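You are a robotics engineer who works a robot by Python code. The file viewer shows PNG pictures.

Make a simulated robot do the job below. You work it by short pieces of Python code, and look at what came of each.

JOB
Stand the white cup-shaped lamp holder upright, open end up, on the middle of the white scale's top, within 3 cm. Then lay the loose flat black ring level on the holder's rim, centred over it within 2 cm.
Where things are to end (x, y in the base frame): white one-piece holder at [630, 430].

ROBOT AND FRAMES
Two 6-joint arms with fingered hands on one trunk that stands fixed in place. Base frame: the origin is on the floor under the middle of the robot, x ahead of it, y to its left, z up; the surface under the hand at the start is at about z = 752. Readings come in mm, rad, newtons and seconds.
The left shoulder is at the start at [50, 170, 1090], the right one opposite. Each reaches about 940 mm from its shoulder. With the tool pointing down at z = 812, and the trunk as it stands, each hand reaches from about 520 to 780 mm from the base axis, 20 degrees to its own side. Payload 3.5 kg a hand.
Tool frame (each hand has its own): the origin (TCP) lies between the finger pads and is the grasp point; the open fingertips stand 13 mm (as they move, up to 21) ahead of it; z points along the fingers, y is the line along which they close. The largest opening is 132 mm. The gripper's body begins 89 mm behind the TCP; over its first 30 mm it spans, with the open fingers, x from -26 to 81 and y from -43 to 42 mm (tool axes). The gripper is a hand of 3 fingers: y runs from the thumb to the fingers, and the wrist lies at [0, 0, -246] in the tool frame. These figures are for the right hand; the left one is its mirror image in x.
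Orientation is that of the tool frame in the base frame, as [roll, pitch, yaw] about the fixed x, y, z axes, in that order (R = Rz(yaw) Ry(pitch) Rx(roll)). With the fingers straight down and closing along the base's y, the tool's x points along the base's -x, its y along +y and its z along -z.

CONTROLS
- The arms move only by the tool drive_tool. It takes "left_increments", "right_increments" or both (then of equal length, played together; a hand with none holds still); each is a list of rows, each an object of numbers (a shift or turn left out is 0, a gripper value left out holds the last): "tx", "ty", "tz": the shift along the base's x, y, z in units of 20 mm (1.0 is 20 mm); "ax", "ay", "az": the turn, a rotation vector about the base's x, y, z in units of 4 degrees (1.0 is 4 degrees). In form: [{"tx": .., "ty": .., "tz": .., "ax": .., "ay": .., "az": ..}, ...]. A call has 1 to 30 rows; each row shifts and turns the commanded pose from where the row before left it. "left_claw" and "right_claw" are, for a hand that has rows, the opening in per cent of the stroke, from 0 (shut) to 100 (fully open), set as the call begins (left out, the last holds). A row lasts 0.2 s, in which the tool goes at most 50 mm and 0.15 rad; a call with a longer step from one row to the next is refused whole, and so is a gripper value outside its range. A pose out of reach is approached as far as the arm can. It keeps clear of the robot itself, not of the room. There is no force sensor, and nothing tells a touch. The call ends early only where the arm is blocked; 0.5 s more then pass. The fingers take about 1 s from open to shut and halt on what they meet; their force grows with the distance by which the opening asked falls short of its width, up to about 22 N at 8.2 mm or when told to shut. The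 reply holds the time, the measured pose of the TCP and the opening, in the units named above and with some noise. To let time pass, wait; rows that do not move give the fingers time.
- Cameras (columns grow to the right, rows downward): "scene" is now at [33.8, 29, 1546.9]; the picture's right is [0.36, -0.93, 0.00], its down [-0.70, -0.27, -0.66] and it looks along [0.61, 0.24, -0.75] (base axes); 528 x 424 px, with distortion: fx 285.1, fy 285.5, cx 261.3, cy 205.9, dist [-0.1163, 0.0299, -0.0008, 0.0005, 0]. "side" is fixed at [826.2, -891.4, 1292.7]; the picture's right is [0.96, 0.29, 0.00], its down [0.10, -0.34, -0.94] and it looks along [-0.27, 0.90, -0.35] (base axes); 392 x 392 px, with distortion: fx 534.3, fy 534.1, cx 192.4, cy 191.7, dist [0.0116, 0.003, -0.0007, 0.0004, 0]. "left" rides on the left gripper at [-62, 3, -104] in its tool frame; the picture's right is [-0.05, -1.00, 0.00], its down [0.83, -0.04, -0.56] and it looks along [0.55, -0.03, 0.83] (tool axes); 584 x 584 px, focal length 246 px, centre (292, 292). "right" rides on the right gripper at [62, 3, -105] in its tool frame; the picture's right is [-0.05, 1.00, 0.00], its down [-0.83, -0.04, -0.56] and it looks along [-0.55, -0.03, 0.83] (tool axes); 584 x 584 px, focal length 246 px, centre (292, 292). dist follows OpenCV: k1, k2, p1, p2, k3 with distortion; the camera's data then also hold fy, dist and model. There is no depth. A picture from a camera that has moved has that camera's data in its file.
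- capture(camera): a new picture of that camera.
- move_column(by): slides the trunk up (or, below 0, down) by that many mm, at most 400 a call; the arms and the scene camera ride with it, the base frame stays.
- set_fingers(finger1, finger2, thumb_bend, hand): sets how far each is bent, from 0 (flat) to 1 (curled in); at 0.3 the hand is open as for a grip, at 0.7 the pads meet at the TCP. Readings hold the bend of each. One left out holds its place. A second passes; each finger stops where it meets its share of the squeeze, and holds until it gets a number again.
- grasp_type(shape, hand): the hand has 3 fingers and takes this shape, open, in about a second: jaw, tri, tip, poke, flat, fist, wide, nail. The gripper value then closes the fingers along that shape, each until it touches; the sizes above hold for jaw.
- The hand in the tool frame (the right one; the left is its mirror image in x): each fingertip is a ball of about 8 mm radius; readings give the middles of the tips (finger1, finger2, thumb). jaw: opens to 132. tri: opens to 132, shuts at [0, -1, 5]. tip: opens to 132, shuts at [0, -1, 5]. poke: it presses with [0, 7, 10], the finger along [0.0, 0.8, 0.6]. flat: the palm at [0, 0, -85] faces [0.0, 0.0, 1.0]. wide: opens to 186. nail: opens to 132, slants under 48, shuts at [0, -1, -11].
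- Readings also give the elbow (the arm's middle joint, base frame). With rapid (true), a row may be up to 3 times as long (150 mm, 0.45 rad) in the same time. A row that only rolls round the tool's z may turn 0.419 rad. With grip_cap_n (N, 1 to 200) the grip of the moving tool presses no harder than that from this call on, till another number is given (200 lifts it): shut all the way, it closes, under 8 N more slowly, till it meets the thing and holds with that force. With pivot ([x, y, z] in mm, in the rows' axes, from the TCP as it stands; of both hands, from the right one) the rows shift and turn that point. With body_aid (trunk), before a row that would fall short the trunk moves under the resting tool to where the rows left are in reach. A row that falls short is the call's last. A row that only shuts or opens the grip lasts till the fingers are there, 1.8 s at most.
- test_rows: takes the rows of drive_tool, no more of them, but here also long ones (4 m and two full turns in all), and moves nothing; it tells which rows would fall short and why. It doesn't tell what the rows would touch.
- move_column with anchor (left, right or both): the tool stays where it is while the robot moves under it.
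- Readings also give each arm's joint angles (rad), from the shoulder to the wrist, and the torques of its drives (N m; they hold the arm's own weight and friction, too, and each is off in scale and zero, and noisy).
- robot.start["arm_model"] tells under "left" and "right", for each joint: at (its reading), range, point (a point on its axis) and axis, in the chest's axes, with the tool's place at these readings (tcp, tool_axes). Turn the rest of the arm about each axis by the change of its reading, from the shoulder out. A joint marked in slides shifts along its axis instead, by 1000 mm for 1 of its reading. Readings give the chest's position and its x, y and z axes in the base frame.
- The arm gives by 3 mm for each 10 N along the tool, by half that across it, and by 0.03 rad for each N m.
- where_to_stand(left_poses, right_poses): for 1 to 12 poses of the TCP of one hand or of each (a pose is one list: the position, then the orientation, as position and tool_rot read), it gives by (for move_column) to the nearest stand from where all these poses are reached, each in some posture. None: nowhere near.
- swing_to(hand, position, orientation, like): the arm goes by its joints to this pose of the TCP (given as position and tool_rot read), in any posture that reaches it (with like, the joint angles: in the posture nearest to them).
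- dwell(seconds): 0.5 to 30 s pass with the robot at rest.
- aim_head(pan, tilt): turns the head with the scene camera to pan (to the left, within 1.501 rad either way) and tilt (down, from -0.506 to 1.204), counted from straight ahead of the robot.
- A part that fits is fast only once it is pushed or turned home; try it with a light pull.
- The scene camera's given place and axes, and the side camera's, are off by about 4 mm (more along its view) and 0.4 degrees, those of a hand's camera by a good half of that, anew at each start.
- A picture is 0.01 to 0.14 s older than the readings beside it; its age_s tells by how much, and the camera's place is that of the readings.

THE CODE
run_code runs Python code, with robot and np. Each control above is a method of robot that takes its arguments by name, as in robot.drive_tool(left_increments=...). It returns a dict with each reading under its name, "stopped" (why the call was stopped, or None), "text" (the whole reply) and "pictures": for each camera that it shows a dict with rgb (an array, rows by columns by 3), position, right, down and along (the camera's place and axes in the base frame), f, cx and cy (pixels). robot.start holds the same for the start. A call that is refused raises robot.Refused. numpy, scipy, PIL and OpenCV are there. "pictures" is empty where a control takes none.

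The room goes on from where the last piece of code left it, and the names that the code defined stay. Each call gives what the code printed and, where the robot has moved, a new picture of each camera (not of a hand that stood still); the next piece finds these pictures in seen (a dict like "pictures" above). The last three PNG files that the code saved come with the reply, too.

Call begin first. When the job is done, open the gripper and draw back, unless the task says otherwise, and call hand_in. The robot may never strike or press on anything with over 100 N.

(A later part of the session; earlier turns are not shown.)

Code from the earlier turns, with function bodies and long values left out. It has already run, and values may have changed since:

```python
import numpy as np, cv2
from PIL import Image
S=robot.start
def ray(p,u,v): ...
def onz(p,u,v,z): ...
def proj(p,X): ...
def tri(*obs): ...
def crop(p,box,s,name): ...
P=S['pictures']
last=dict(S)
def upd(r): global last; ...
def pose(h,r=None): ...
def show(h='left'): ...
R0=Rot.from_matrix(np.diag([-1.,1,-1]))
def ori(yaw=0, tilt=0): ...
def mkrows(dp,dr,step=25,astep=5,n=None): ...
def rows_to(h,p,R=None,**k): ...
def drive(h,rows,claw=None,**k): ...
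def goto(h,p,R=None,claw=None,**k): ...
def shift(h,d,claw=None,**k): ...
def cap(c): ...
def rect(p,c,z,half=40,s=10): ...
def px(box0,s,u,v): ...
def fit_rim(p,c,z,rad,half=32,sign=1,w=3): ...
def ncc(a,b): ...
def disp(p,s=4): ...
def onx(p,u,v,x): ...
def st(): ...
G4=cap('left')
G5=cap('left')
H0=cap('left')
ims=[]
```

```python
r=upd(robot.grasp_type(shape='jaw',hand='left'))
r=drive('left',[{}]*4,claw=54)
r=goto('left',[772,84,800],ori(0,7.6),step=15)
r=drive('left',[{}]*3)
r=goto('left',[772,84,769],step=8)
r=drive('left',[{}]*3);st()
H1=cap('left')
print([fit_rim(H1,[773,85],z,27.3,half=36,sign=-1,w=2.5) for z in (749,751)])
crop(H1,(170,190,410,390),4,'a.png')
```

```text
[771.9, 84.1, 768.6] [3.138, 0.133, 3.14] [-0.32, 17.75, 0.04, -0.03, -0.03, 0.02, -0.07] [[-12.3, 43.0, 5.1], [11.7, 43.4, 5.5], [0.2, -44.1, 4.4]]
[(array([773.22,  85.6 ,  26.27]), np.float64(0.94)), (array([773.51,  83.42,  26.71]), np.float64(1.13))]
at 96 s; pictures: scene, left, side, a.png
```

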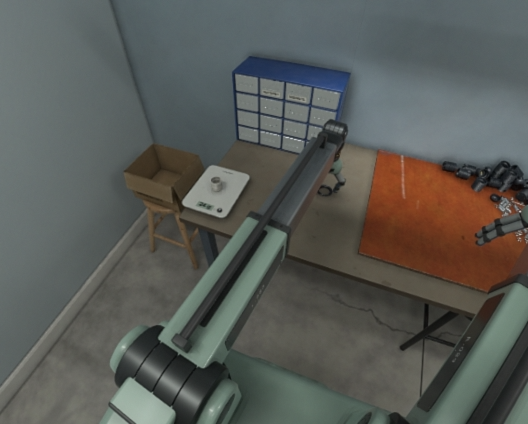

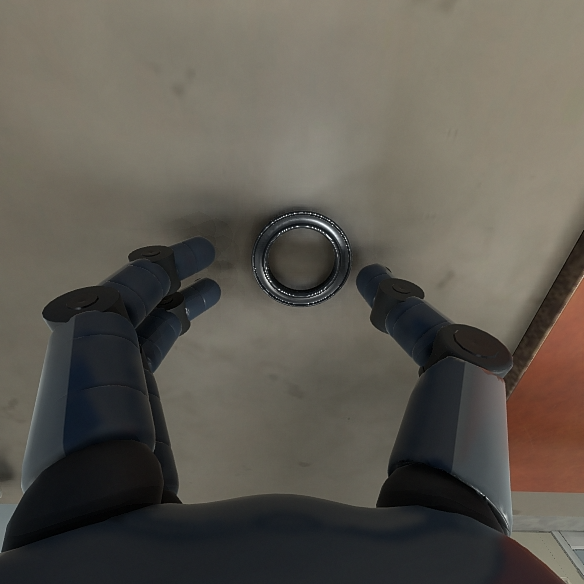

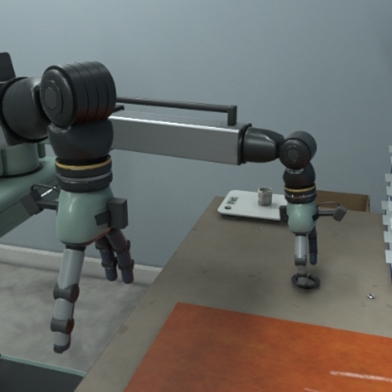

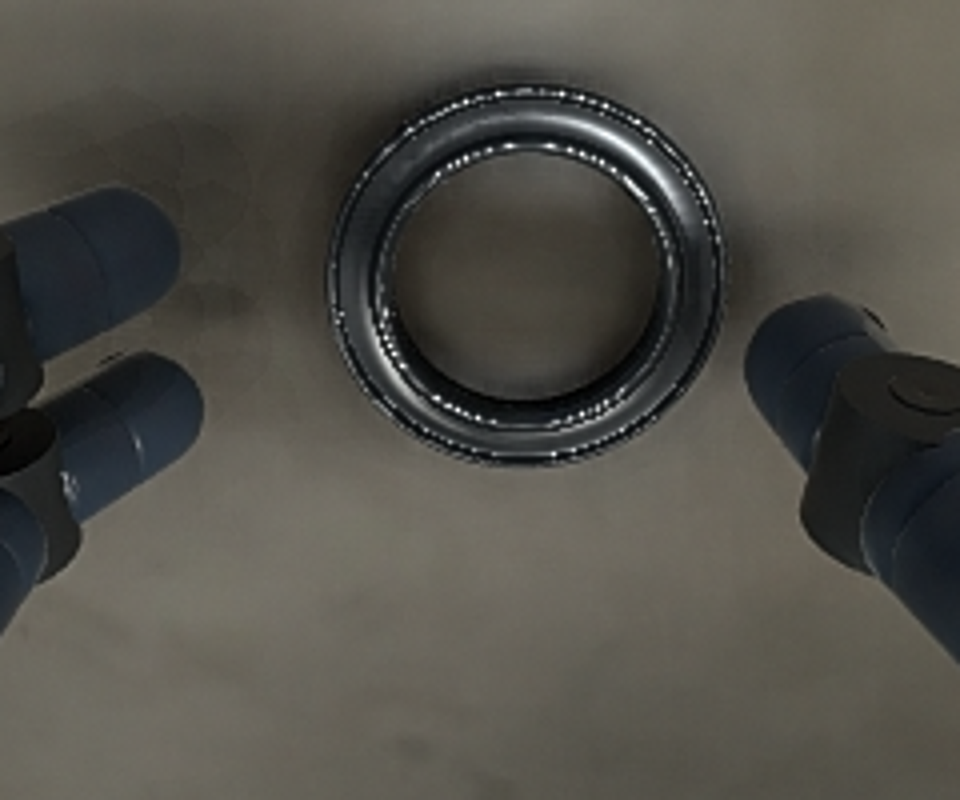

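```python
def find_ring(p,c,z=749.5,rad=27.3,rng=12):
    best=None
    for dx in np.arange(-rng,rng+1,4):
        for dy in np.arange(-rng,rng+1,4):
            im=None
    half=rad+rng+4;s=4
    im=rect(p,c,z,half,s).astype(np.float32).mean(2)
    im=cv2.medianBlur(im,5)
    n=int((rad+3)*s);yy,xx=np.mgrid[-n:n+1,-n:n+1];rr=np.hypot(xx,yy)/s
    k=np.zeros(rr.shape,np.float32);a=(rr>rad)&(rr<rad+2);b=(rr>rad-2)&(rr<=rad)
    k[a]=1/a.sum();k[b]=-1/b.sum()
    sc=cv2.matchTemplate(np.minimum(im,90),k,cv2.TM_CCORR)
    i,j=np.unravel_index(np.argmax(sc),sc.shape)
    c2=[c[0]+half-(i+n+.5)/s,c[1]+half-(j+n+.5)/s]
    return fit_rim(p,c2,z,rad,half=36,sign=-1,w=1.5)
q=find_ring(H1,[773,85]);print(q)
r=shift('left',[q[0][0]-772.6,q[0][1]-84.1-1.5,0])
r=shift('left',[0,0,-9],step=4);r=drive('left',[{}]*2);st()
for i in range(6):
    r=drive('left',mkrows([0,0,-1],[0,0,0])+[{}]*2);st()
    if last['left_joint torques'][1]<16.6:break
crop(cap('left'),(170,190,410,390),4,'a.png')
```

```text
(array([775.14,  79.51,  27.  ]), np.float64(0.09))
[772.4, 76.8, 760.7] [3.138, 0.133, 3.14] [-0.41, 17.23, -0.13, -0.07, -0.14, 0.08, 0.03] [[-12.3, 43.0, 5.1], [11.7, 43.4, 5.5], [0.2, -44.1, 4.4]]
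[773.6, 78.2, 759.0] [3.138, 0.131, 3.14] [-0.8, 17.76, 0.08, -0.18, -0.11, 0.12, 0.03] [[-12.3, 43.0, 5.1], [11.7, 43.4, 5.5], [0.2, -44.1, 4.4]]
[774.0, 78.4, 757.6] [3.138, 0.131, 3.14] [-0.74, 17.66, -0.19, -0.55, -0.04, 0.07, 0.03] [[-12.3, 43.0, 5.1], [11.7, 43.4, 5.5], [0.2, -44.1, 4.4]]
[774.0, 77.7, 756.3] [3.138, 0.131, 3.14] [-0.76, 17.13, -0.32, -0.33, -0.08, 0.03, 0.05] [[-12.3, 43.0, 5.1], [11.7, 43.4, 5.5], [0.2, -44.1, 4.4]]
[774.0, 78.2, 756.1] [3.138, 0.133, 3.14] [-0.57, 16.16, -0.12, -0.34, -0.23, -0.08, 0.04] [[-12.3, 43.0, 5.1], [11.7, 43.4, 5.5], [0.2, -44.1, 4.4]]
at 101 s; pictures: scene, left, side, a.png
```

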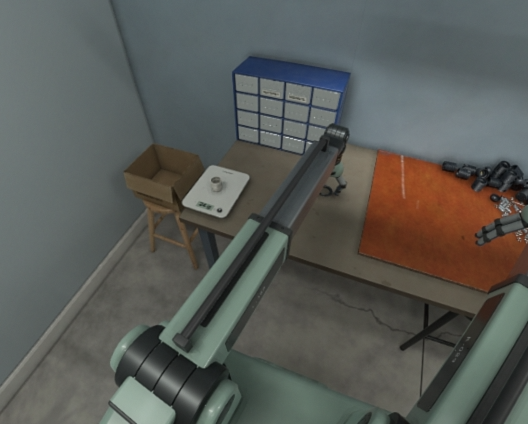

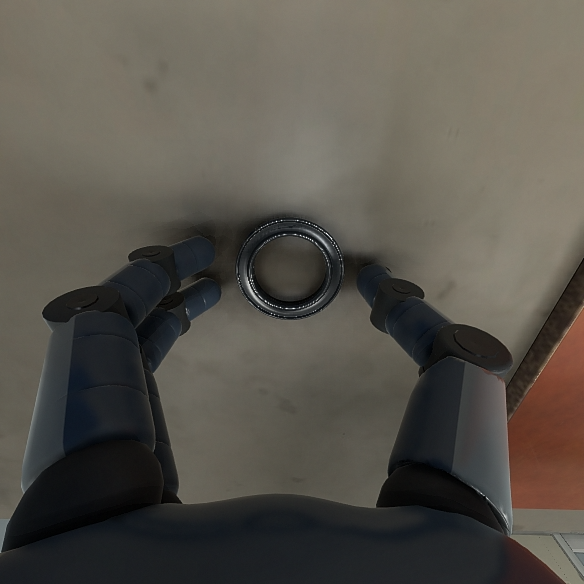

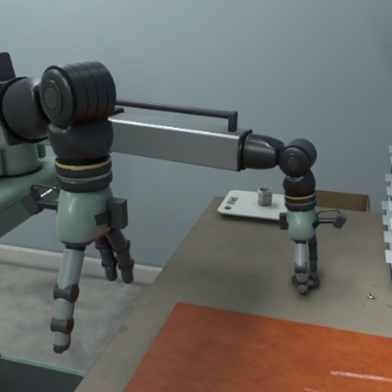

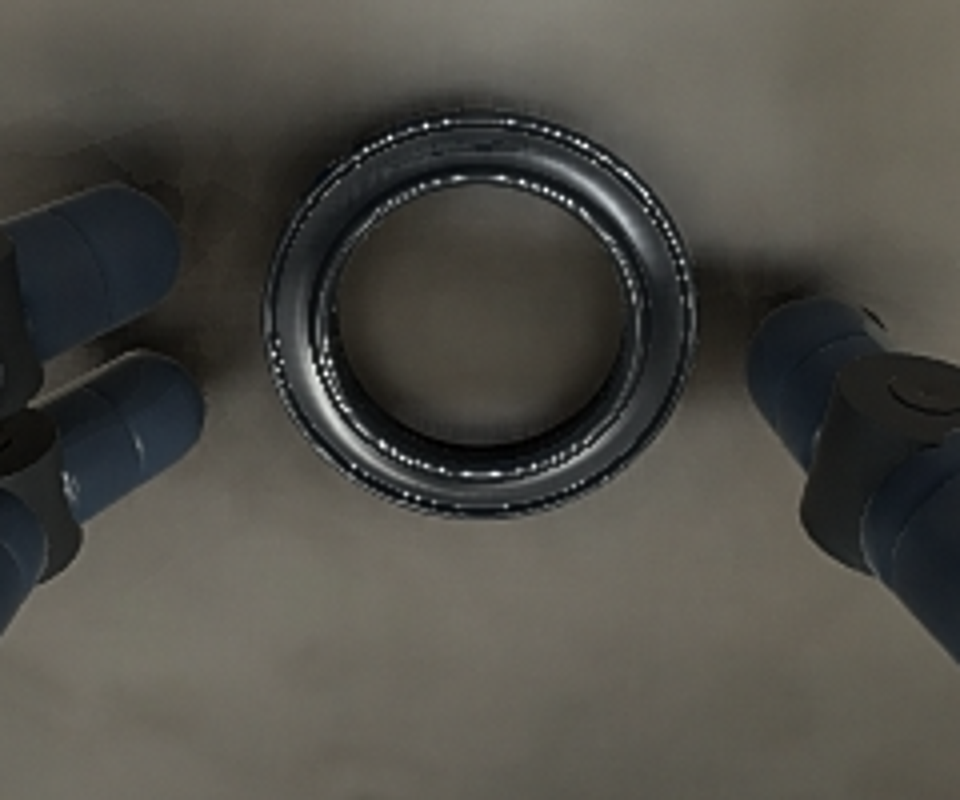

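```python
r=drive('left',mkrows([0,0,0.7],[0,0,0])+[{}]*2)
r=drive('left',[{}],claw=35.5,grip_cap_n=2)
r=drive('left',[{}]*4);st();print(last['left_gripper_width'])
r=shift('left',[-20,4,0],step=3);st()
crop(cap('left'),(170,190,410,390),4,'a.png')
```

```text
[773.3, 77.7, 755.8] [3.138, 0.131, 3.14] [-0.72, 16.17, -0.17, -0.19, -0.03, 0.05, 0.02] [[-11.8, 32.0, 5.0], [12.2, 33.0, 6.3], [0.1, -32.8, 4.0]]
48.9
[754.2, 82.8, 756.5] [3.138, 0.133, 3.14] [-0.32, 14.83, 0.18, -1.43, -0.1, -0.21, -0.04] [[-11.8, 32.0, 5.0], [12.2, 33.0, 6.3], [0.1, -32.8, 4.0]]
at 106 s; pictures: scene, left, side, a.png
```

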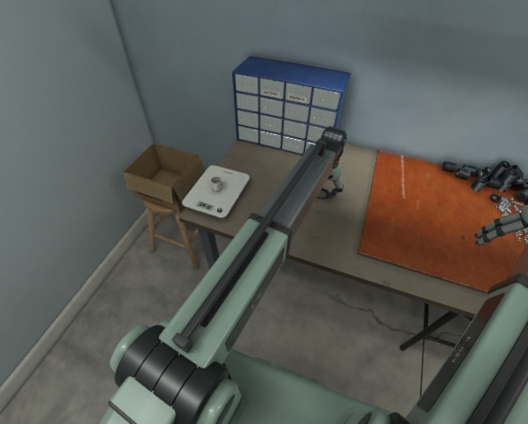

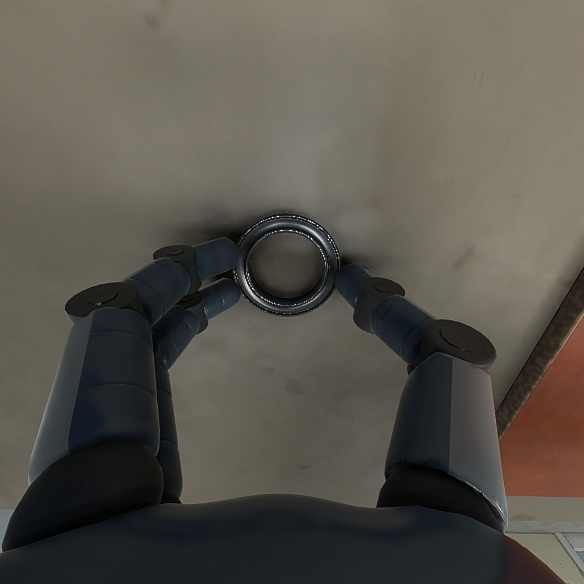

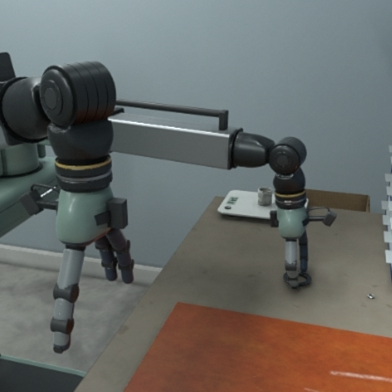

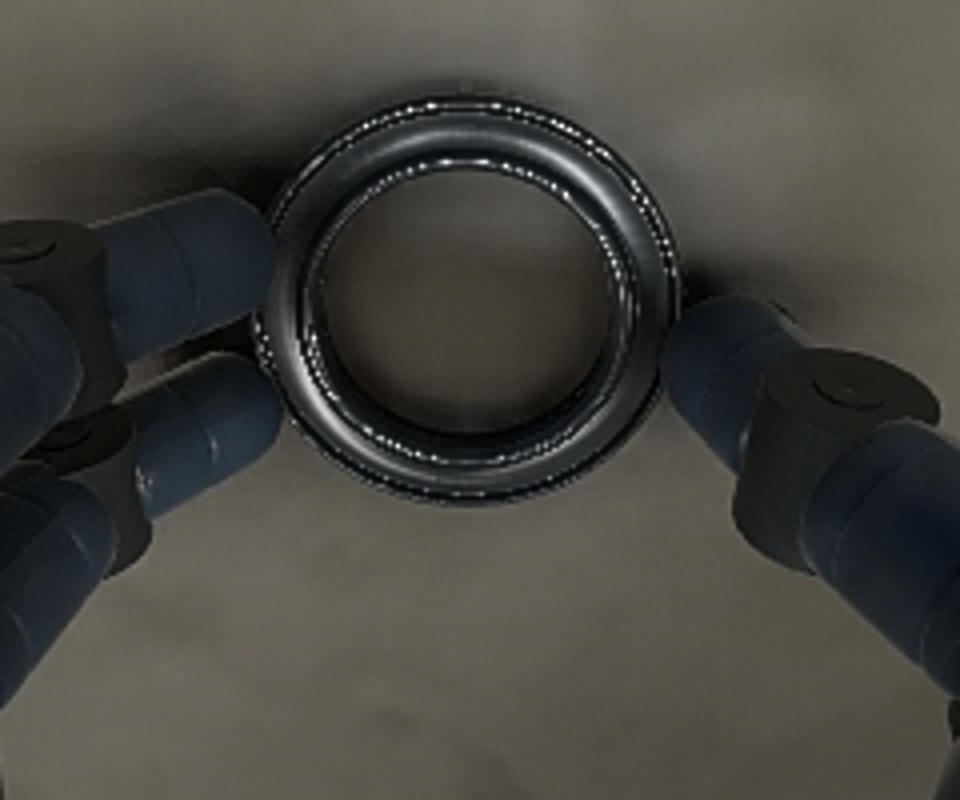

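```python
r=shift('left',[-40,16,0.4],step=3);st()
crop(cap('left'),(170,190,410,390),4,'a.png')
r=drive('left',[{}]*5,claw=50,grip_cap_n=6)
r=shift('left',[0,0,25],step=6)
r=drive('left',[{}]*2)
p,_=pose('left')
r=goto('left',[p[0],p[1],775],ori(0,0),step=6,astep=2)
r=drive('left',[{}]*3);st()
H2=cap('left');q=find_ring(H2,p[:2]);print(q)
crop(H2,(170,190,410,390),4,'b.png')
```

```text
[713.4, 97.6, 757.5] [3.138, 0.133, 3.14] [0.03, 14.0, -0.32, -1.4, -0.16, -0.18, -0.05] [[-11.8, 32.0, 5.0], [12.2, 33.0, 6.3], [0.1, -32.8, 4.0]]
[711.8, 97.6, 775.4] [3.139, 0.0, 3.14] [-0.39, 16.61, 0.25, 0.22, -0.07, -0.09, -0.05] [[-11.6, 39.9, 4.4], [11.9, 41.1, 5.4], [0.0, -41.7, 4.1]]
(array([715.78, 100.97,  26.95]), np.float64(0.08))
at 115 s; pictures: scene, left, side, a.png, b.png
```

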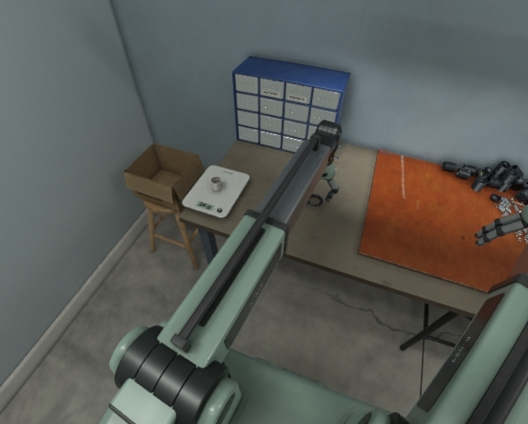

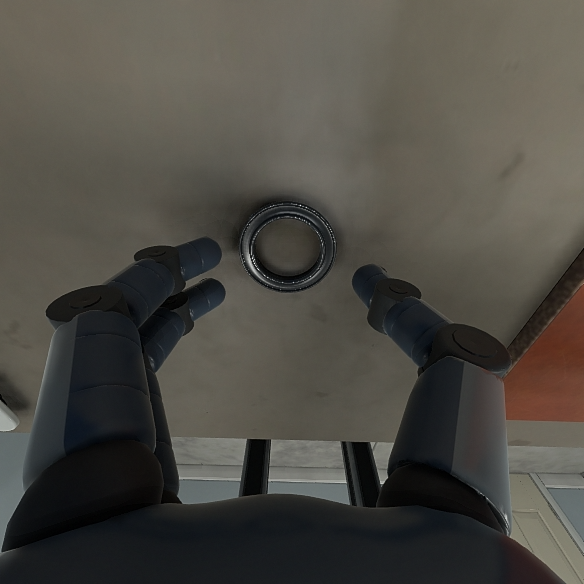

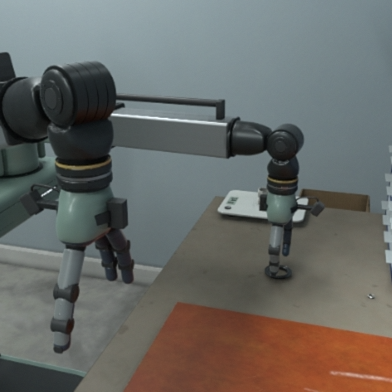

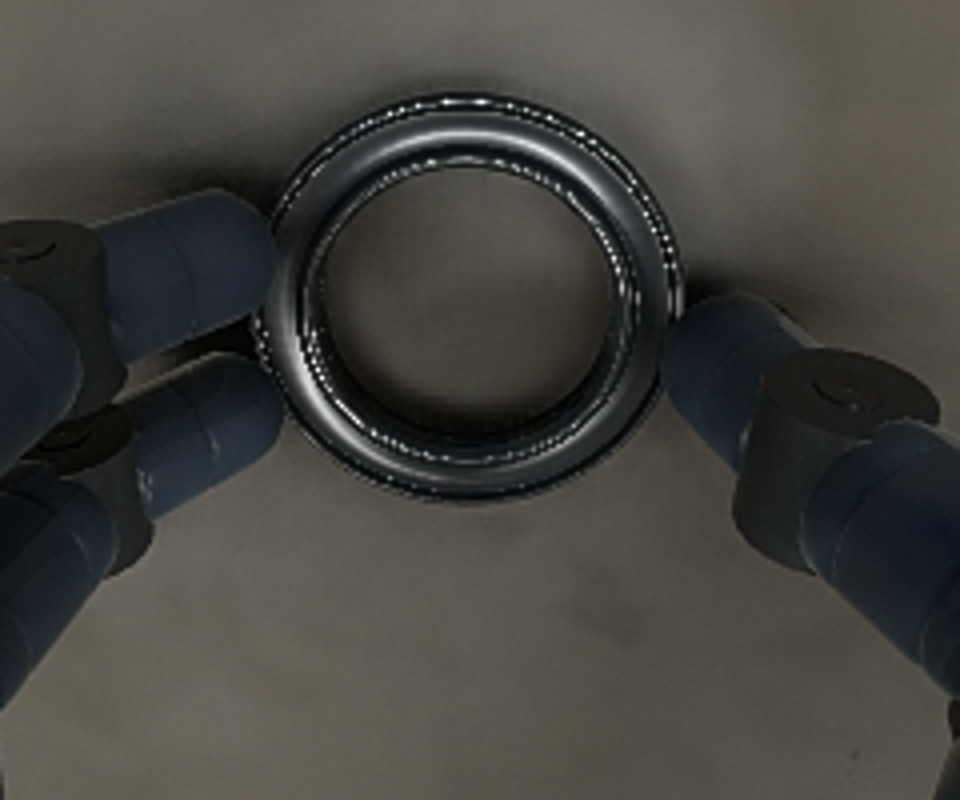

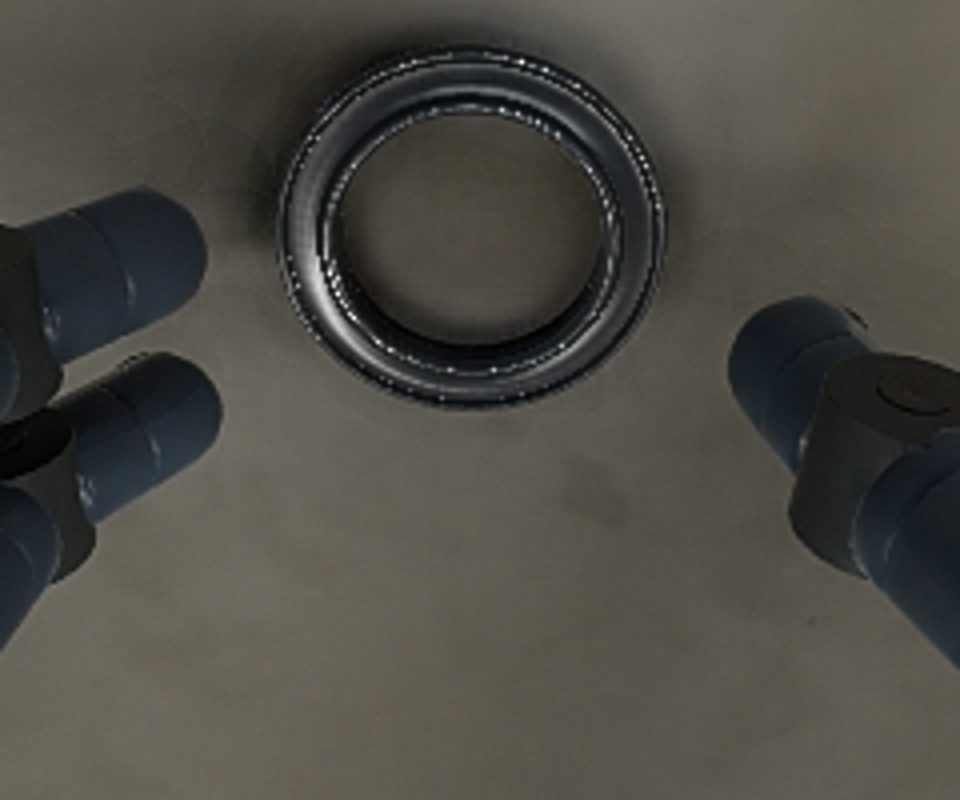

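```python
r=shift('left',[3,2,0])
r=shift('left',[0,0,-16],step=4);r=drive('left',[{}]*2);st()
t0=last['left_joint torques'][1]
for i in range(8):
    r=drive('left',mkrows([0,0,-1],[0,0,0])+[{}]*2);st()
    if last['left_joint torques'][1]<t0-1.0:break
H3=cap('left');print(find_ring(H3,[715,100]))
crop(H3,(170,190,410,390),4,'a.png')
```

```text
[716.6, 100.1, 759.7] [3.139, 0.0, 3.14] [-0.19, 17.05, 0.39, -0.48, -0.14, -0.11, 0.03] [[-11.6, 39.9, 4.4], [11.9, 41.1, 5.4], [0.0, -41.7, 4.1]]
[716.2, 101.0, 759.4] [3.139, 0.0, 3.14] [-0.3, 16.85, -0.49, -0.9, -0.09, -0.09, 0.01] [[-11.6, 39.9, 4.4], [11.9, 41.1, 5.4], [0.0, -41.7, 4.1]]
[716.0, 101.5, 758.0] [3.139, 0.0, 3.14] [-0.73, 16.24, 0.15, -0.44, -0.16, -0.03, -0.01] [[-11.6, 39.9, 4.4], [11.9, 41.1, 5.4], [0.0, -41.7, 4.1]]
[716.2, 101.2, 757.2] [3.139, 0.0, 3.14] [-0.4, 16.72, 0.22, -0.02, -0.13, -0.09, -0.04] [[-11.6, 39.9, 4.4], [11.9, 41.1, 5.4], [0.0, -41.7, 4.1]]
[715.2, 100.0, 756.6] [3.139, 0.0, 3.14] [-0.9, 16.29, 0.02, -0.07, -0.13, -0.02, -0.02] [[-11.6, 39.9, 4.4], [11.9, 41.1, 5.4], [0.0, -41.7, 4.1]]
[715.8, 100.7, 754.6] [3.139, 0.0, 3.14] [-0.77, 16.74, -0.51, 0.21, -0.08, -0.1, 0.0] [[-11.6, 39.9, 4.4], [11.9, 41.1, 5.4], [0.0, -41.7, 4.1]]
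[717.9, 100.4, 753.1] [3.138, 0.0, 3.14] [-1.23, 16.21, 0.16, -0.61, -0.06, -0.02, 0.01] [[-11.6, 39.9, 4.4], [11.9, 41.1, 5.4], [0.0, -41.7, 4.1]]
[715.6, 98.8, 754.2] [3.136, -0.002, 3.141] [-1.13, 13.98, -0.29, 0.31, -0.15, -0.02, 0.03] [[-11.6, 39.9, 4.4], [11.9, 41.1, 5.4], [0.0, -41.7, 4.1]]
(array([716.97,  95.56,  27.52]), np.float64(0.62))
at 123 s; pictures: scene, left, side, a.png
```

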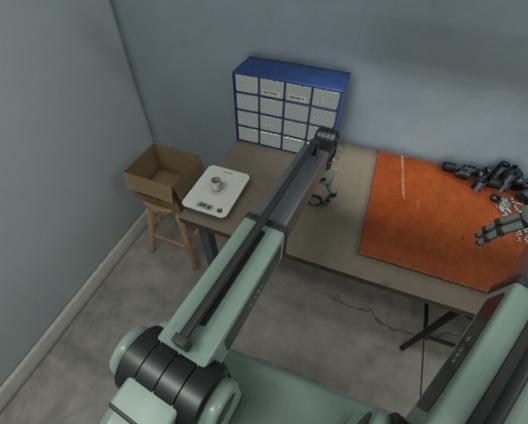

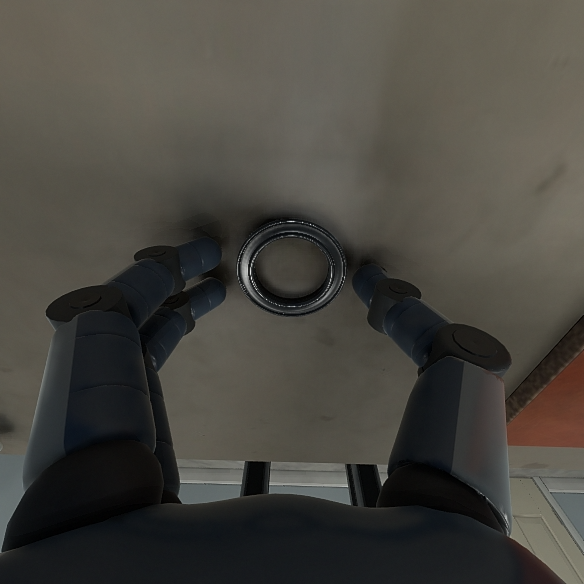

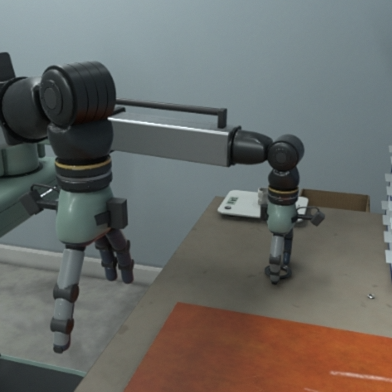

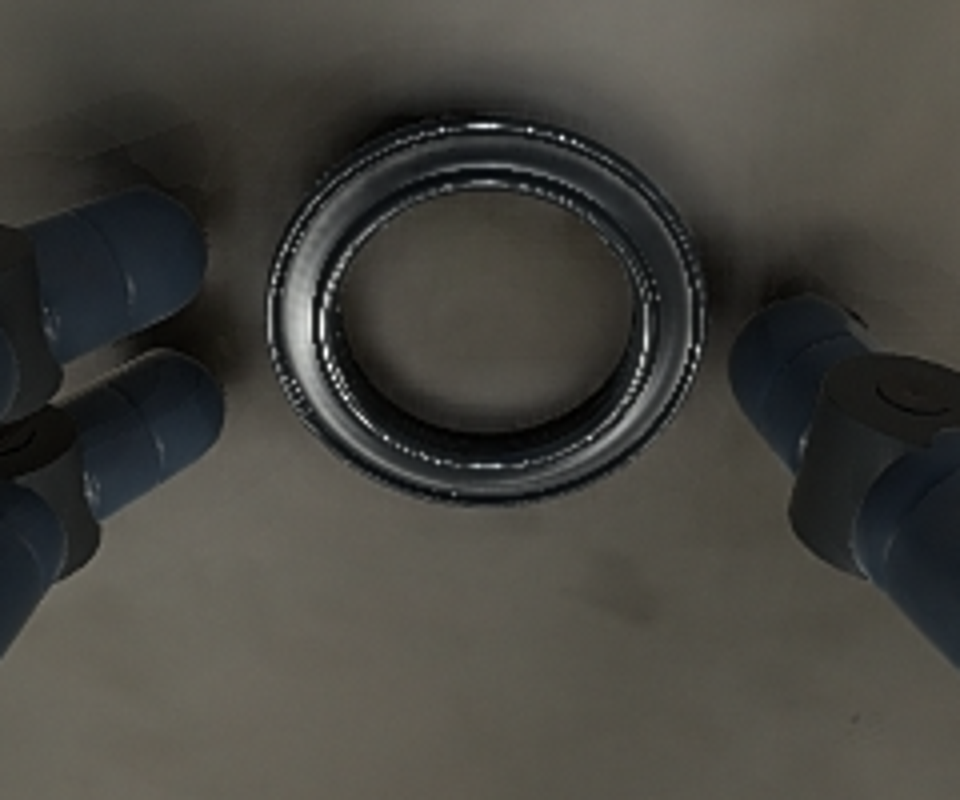

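```python
r=drive('left',mkrows([0,0,0.2],np.radians([0.9,0,0]))+[{}]*2);st()
r=drive('left',[{}],claw=0,grip_cap_n=3)
r=drive('left',[{}]*4);st();print(last['left_gripper_width'])
H4=cap('left')
crop(H4,(170,190,410,390),4,'a.png')
r=drive('left',mkrows([0,0,6],[0,0,0],n=5)+[{}]*3);st();print(last['left_gripper_width'])
H5=cap('left')
crop(H5,(170,190,410,390),4,'b.png')
crop(cap('side'),(240,230,320,300),10,'c.png')
```

```text
[715.7, 99.0, 753.9] [3.129, -0.005, 3.14] [-0.15, 14.74, 0.05, -1.26, -0.16, -0.24, -0.06] [[-11.6, 39.9, 4.4], [11.9, 41.1, 5.4], [0.0, -41.7, 4.1]]
[715.3, 99.0, 754.2] [3.129, -0.005, 3.139] [0.3, 14.83, -0.11, -0.32, -0.2, -0.07, -0.12] [[-12.5, 32.2, 5.6], [12.5, 32.0, 4.4], [-0.1, -35.8, 4.6]]
50.8
[715.4, 99.3, 759.2] [3.126, -0.005, 3.141] [-0.36, 16.85, -0.22, -0.8, -0.08, 0.0, -0.04] [[-12.5, 32.2, 5.6], [12.5, 32.0, 4.4], [-0.1, -35.8, 4.6]]
50.7
at 127 s; pictures: scene, left, side, a.png, b.png, c.png
```

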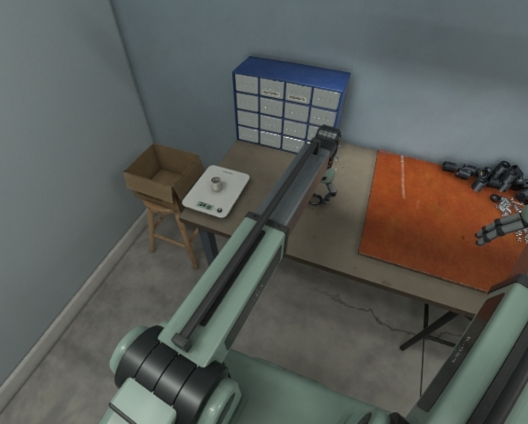

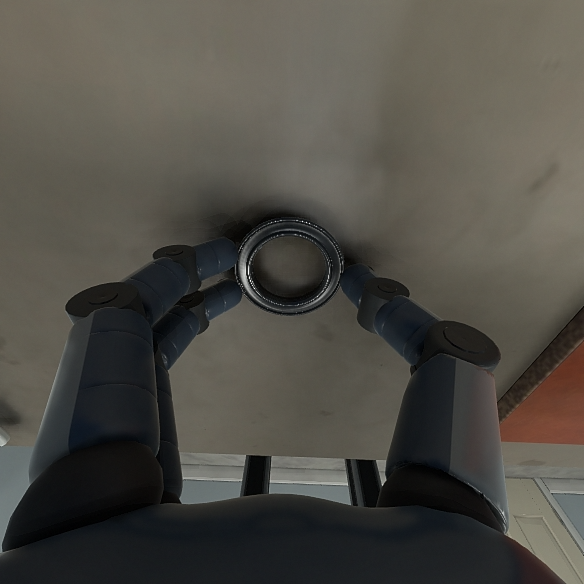

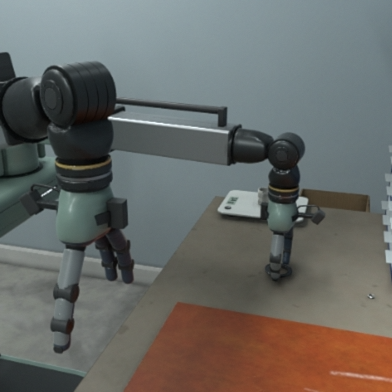

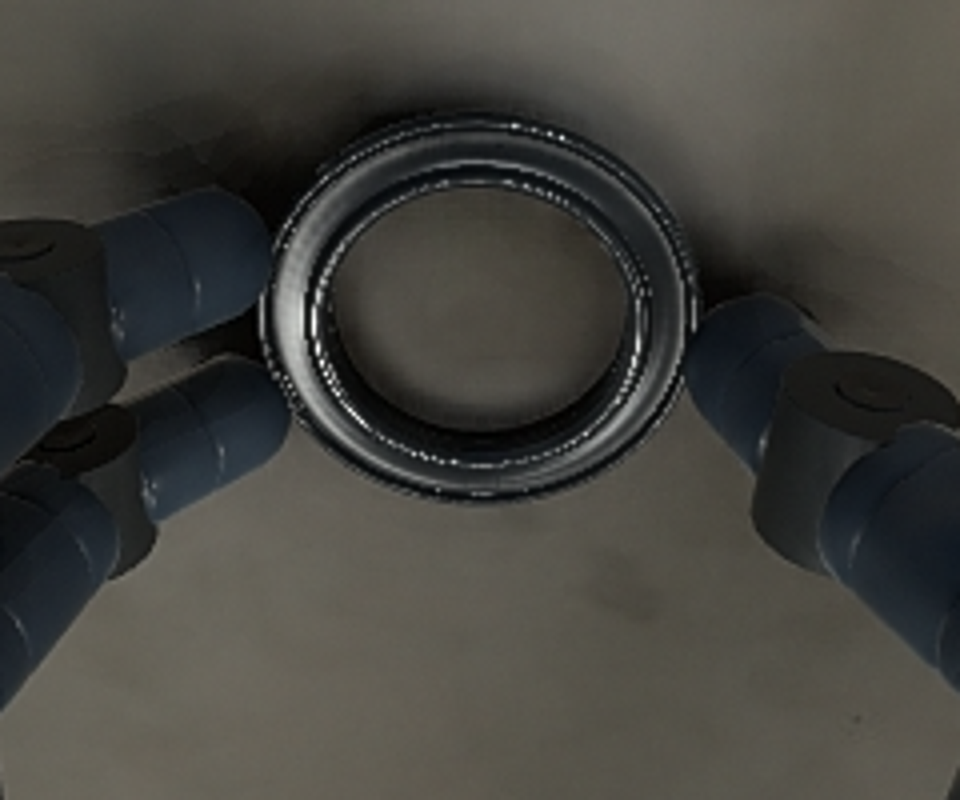

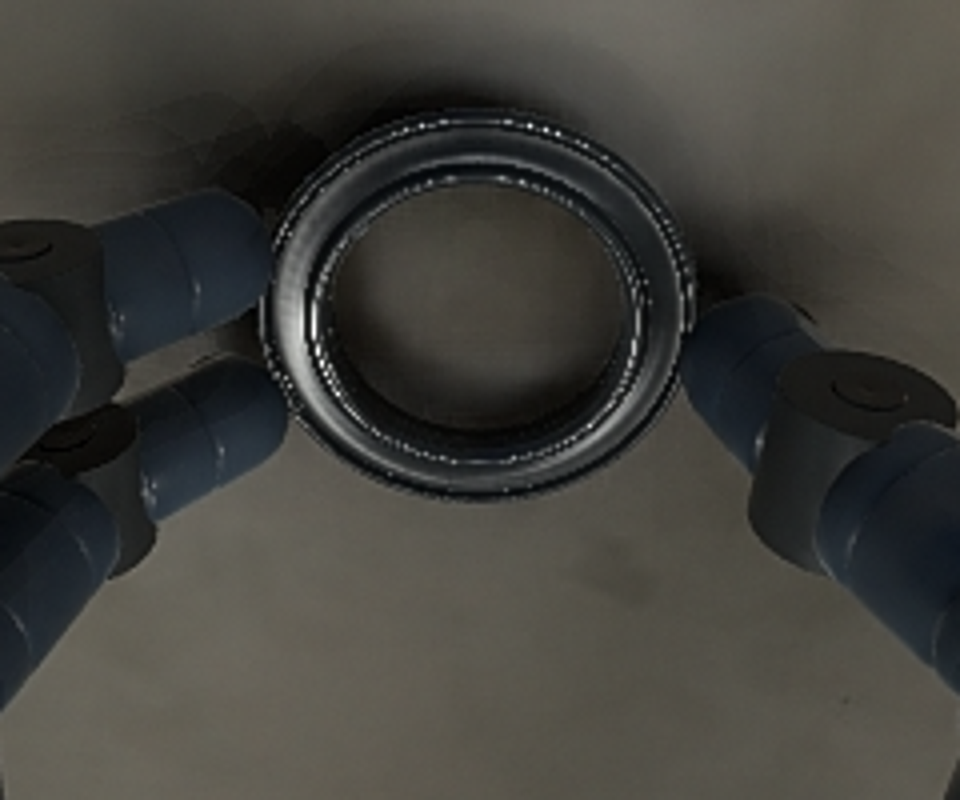

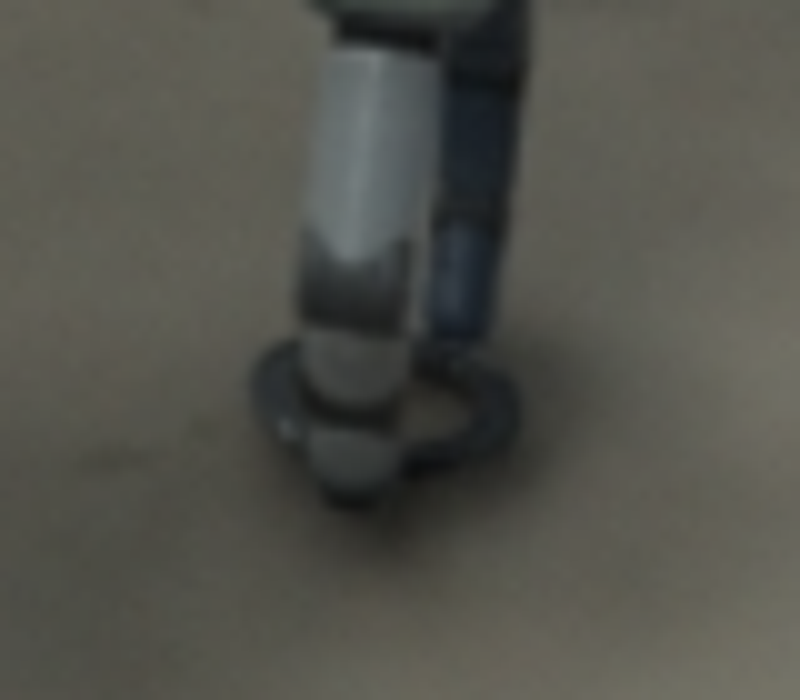

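```python
def toolcam(p=None):
    # left camera in an upright tool-centred frame (x fwd, y left, z up; TCP at 0)
    return dict(position=TC['position'],right=TC['right'],down=TC['down'],along=TC['along'],f=p['f'],cx=p['cx'],cy=p['cy'],rgb=p['rgb'])
p0,Rs=pose('left',S);M=(R0*Rs.inv())
TC=dict(position=M.apply(P['left']['position']-p0),right=M.apply(P['left']['right']),down=M.apply(P['left']['down']),along=M.apply(P['left']['along']))
print(TC)
def ringfit(p,z=-5.0): return fit_rim(toolcam(p),[0.5,-0.5],z,27.2,half=36,sign=-1,w=2)
def flow(pa,pb,box=(245,212,340,320)):
    a=pa['rgb'][box[1]:box[3],box[0]:box[2]].astype(np.float32).mean(2);b=pb['rgb'][box[1]:box[3],box[0]:box[2]].astype(np.float32).mean(2)
    W=np.eye(2,3,dtype=np.float32)
    cc,W=cv2.findTransformECC(a,b,W,cv2.MOTION_TRANSLATION,(3,100,1e-6),None,3)
    return W[:,2].round(2),round(cc,3)
print(ringfit(H4),ringfit(H5),flow(H4,H5))
for i in range(3):
    r=upd(robot.dwell(seconds=4));p=cap('left');print(last['left_gripper_width'],ringfit(p),flow(H5,p))
H6=p
crop(H6,(170,190,410,390),4,'a.png')
```

```text
{'position': array([ 62.50570122,   2.27559656, 103.47656244]), 'right': array([ 5.22941102e-02, -9.98569658e-01,  5.03608271e-04]), 'down': array([-0.8303652 , -0.04332203,  0.55553626]), 'along': array([-0.55474645, -0.029435  , -0.83150976])}
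(array([ 1.2 ,  0.37, 26.77]), np.float64(0.1)) (array([ 1.59,  0.6 , 26.63]), np.float64(0.08)) (array([-0.3, -1. ], dtype=float32), 0.916)
50.7 (array([ 1.58,  0.59, 26.64]), np.float64(0.08)) (array([ 0.01, -0.  ], dtype=float32), 1.0)
50.7 (array([ 1.57,  0.6 , 26.65]), np.float64(0.08)) (array([ 0.01, -0.01], dtype=float32), 0.999)
50.7 (array([ 1.56,  0.6 , 26.65]), np.float64(0.08)) (array([ 0.02, -0.02], dtype=float32), 0.999)
at 139 s; pictures: scene, side, a.png
```

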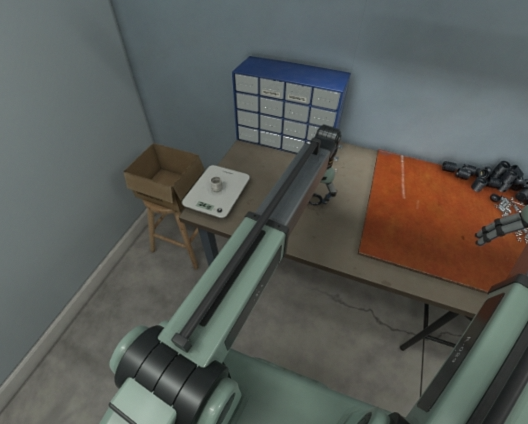

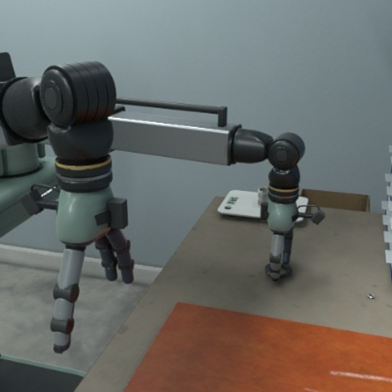

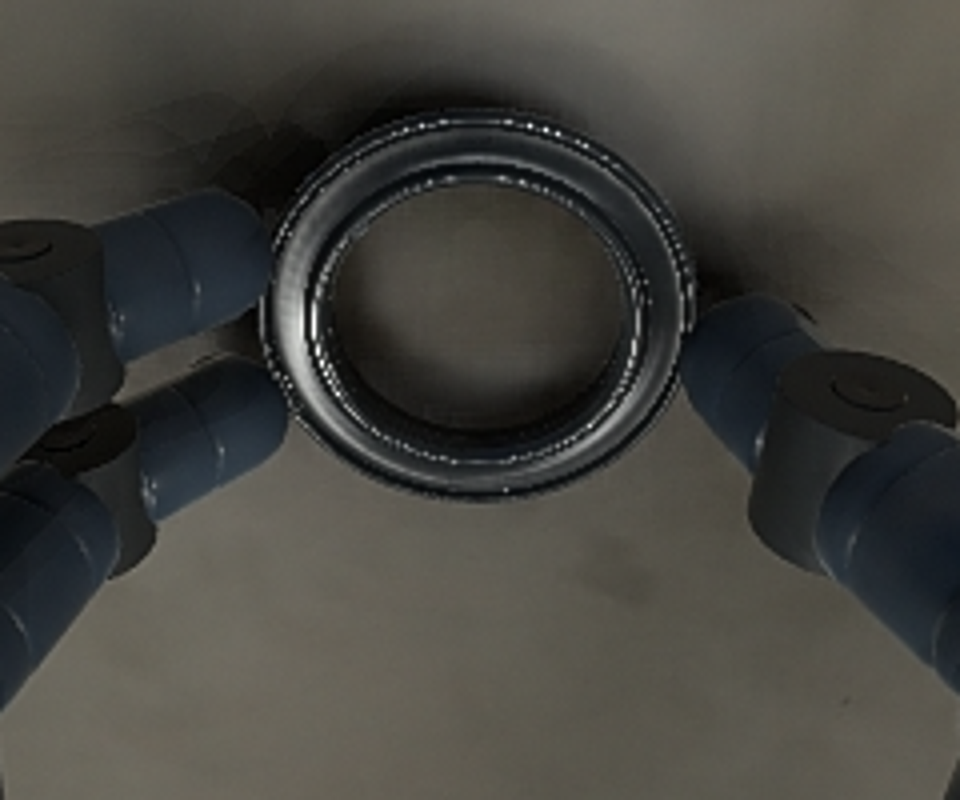

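```python
def smooth(dp,n):
    t=np.linspace(0,1,n+1);s=t*t*(3-2*t)
    return [mkrows(np.array(dp,float)*d,[0,0,0],n=1)[0] for d in np.diff(s)]
r=drive('left',smooth([-45,150,12],16));p=cap('left');print(last['left_position'],last['left_gripper_width'],ringfit(p))
if last['left_gripper_width']>48:
    r=drive('left',smooth([-15,25,835-last['left_position'][2]],10));p=cap('left');print(last['left_position'],last['left_gripper_width'],ringfit(p))
if last['left_gripper_width']>48:
    p0,_=pose('left')
    r=drive('left',smooth(np.array([630.5,432,835])-p0,16)+[{}]*2);st()
J1=cap('left');print(ringfit(J1))
crop(J1,(170,190,410,390),4,'a.png')
crop(cap('side'),(215,150,315,230),8,'b.png')
```

```text
[671.0, 250.4, 770.5] 50.5 (array([ 1.6 ,  0.56, 26.61]), np.float64(0.1))
[656.8, 276.3, 834.4] 50.4 (array([ 1.52,  0.59, 26.61]), np.float64(0.13))
[630.0, 431.1, 835.8] [3.128, -0.006, 3.141] [-0.89, 16.72, 0.04, 2.26, -0.07, -0.12, 0.02] [[-12.5, 32.2, 5.6], [12.5, 32.0, 4.4], [-0.1, -35.7, 3.3]]
(array([ 1.59,  0.16, 26.95]), np.float64(0.6))
at 149 s; pictures: scene, left, side, a.png, b.png
```

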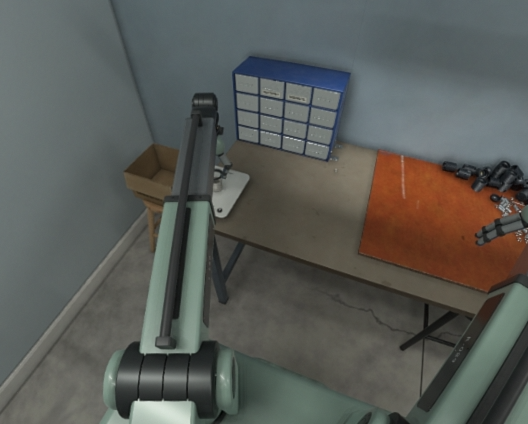

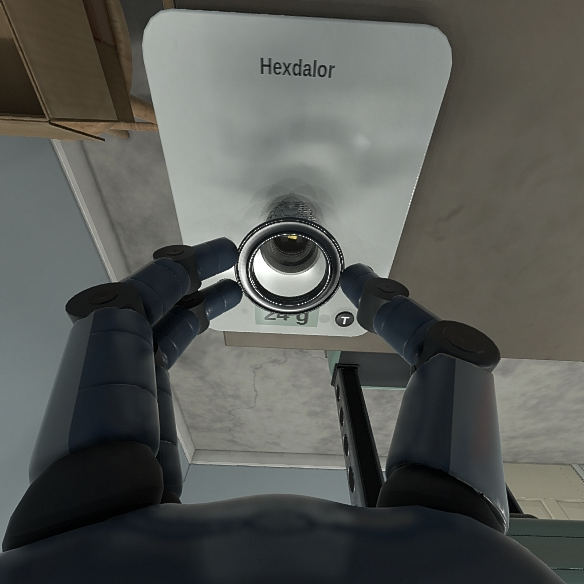

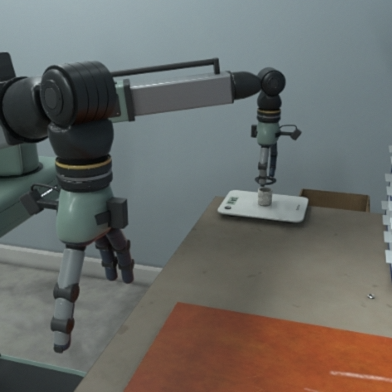

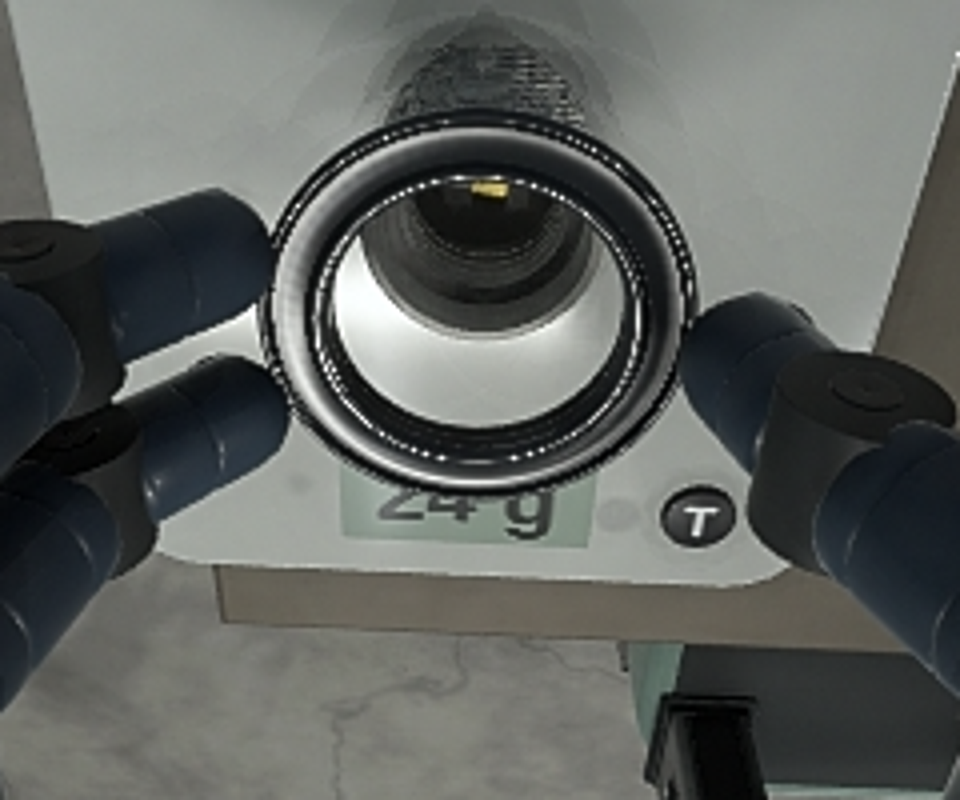

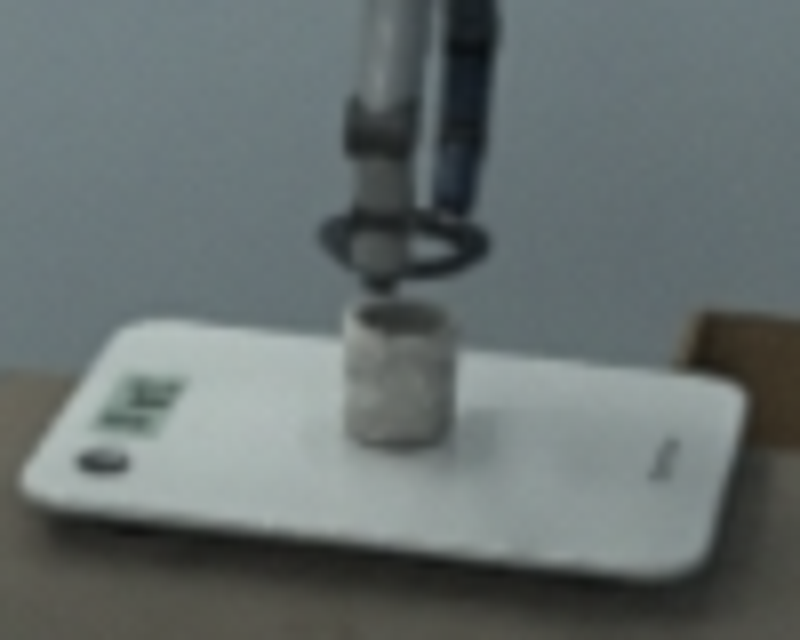

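```python
from scipy.ndimage import map_coordinates
from scipy.optimize import least_squares
def arc(p,c,z,rad,a0,a1,sign,w=2.0,fixr=True,half=36):
    s=10
    im=cv2.GaussianBlur(rect(p,c,z,half,s).astype(float).mean(2),(0,0),1.5)
    pts=[]
    angs=np.radians(np.arange(a0,a1,3)) if np.isscalar(a0) else np.radians(np.concatenate([np.arange(x,y,3) for x,y in zip(a0,a1)]))
    for a in angs:
        rr=np.arange(rad-w,rad+w,.05)
        val=map_coordinates(im,[(half-rr*np.cos(a))*s-.5,(half-rr*np.sin(a))*s-.5],order=1)
        k=np.argmax(-sign*np.gradient(val))
        pts.append([c[0]+rr[k]*np.cos(a),c[1]+rr[k]*np.sin(a)])
    pts=np.array(pts)
    f=lambda q:np.hypot(*(pts-q[:2]).T)-(rad if fixr else q[2])
    q=least_squares(f,[c[0],c[1],rad],loss='cauchy',f_scale=.2).x
    return q.round(2),np.median(abs(f(q))).round(2)
print('holder',arc(J1,[631.5,432.4],802.5,16.5,110,250,-1,w=3),arc(J1,[631.5,432.4],802.5,16.5,110,250,-1,w=3,fixr=False))
r=drive('left',smooth([0,0,-16],6)+[{}]*2);st()
J2=cap('left')
print('holder',arc(J2,[631.5,432.4],802.5,16.5,100,260,-1,w=2),arc(J2,[631.5,432.4],802.5,16.5,100,260,-1,w=2,fixr=False))
print('holder in tool',arc(toolcam(J2),[.5,.5],802.5-819.3,16.5,100,260,-1,w=2))
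print('ring',arc(toolcam(J2),[.5,.5],-7,27.1,[120,300],[240,310],-1,w=1.2),arc(toolcam(H6),[.5,.5],-7,27.1,[120,-60],[240,50],-1,w=1.2,fixr=False))
crop(J2,(220,200,360,340),7,'a.png')
crop(cap('side'),(235,160,295,220),12,'b.png')
```

```text
holder (array([631.06, 431.56,  16.5 ]), np.float64(1.66)) (array([635.54, 431.45,  20.9 ]), np.float64(0.29))
[629.3, 430.2, 819.2] [3.128, -0.006, 3.141] [-0.28, 16.14, 0.27, 1.89, -0.06, -0.1, -0.04] [[-12.5, 23.5, 5.5], [11.2, 21.9, 4.6], [-0.5, -24.6, 3.3]]
holder (array([630.84, 432.83,  16.5 ]), np.float64(0.44)) (array([631.93, 433.44,  17.53]), np.float64(0.38))
holder in tool (array([ 1.14,  0.56, 16.5 ]), np.float64(1.1))
ring (array([ 0.2 ,  0.94, 27.1 ]), np.float64(0.57)) (array([ 0.43,  0.6 , 27.19]), np.float64(0.1))
at 152 s; pictures: scene, left, side, a.png, b.png
```

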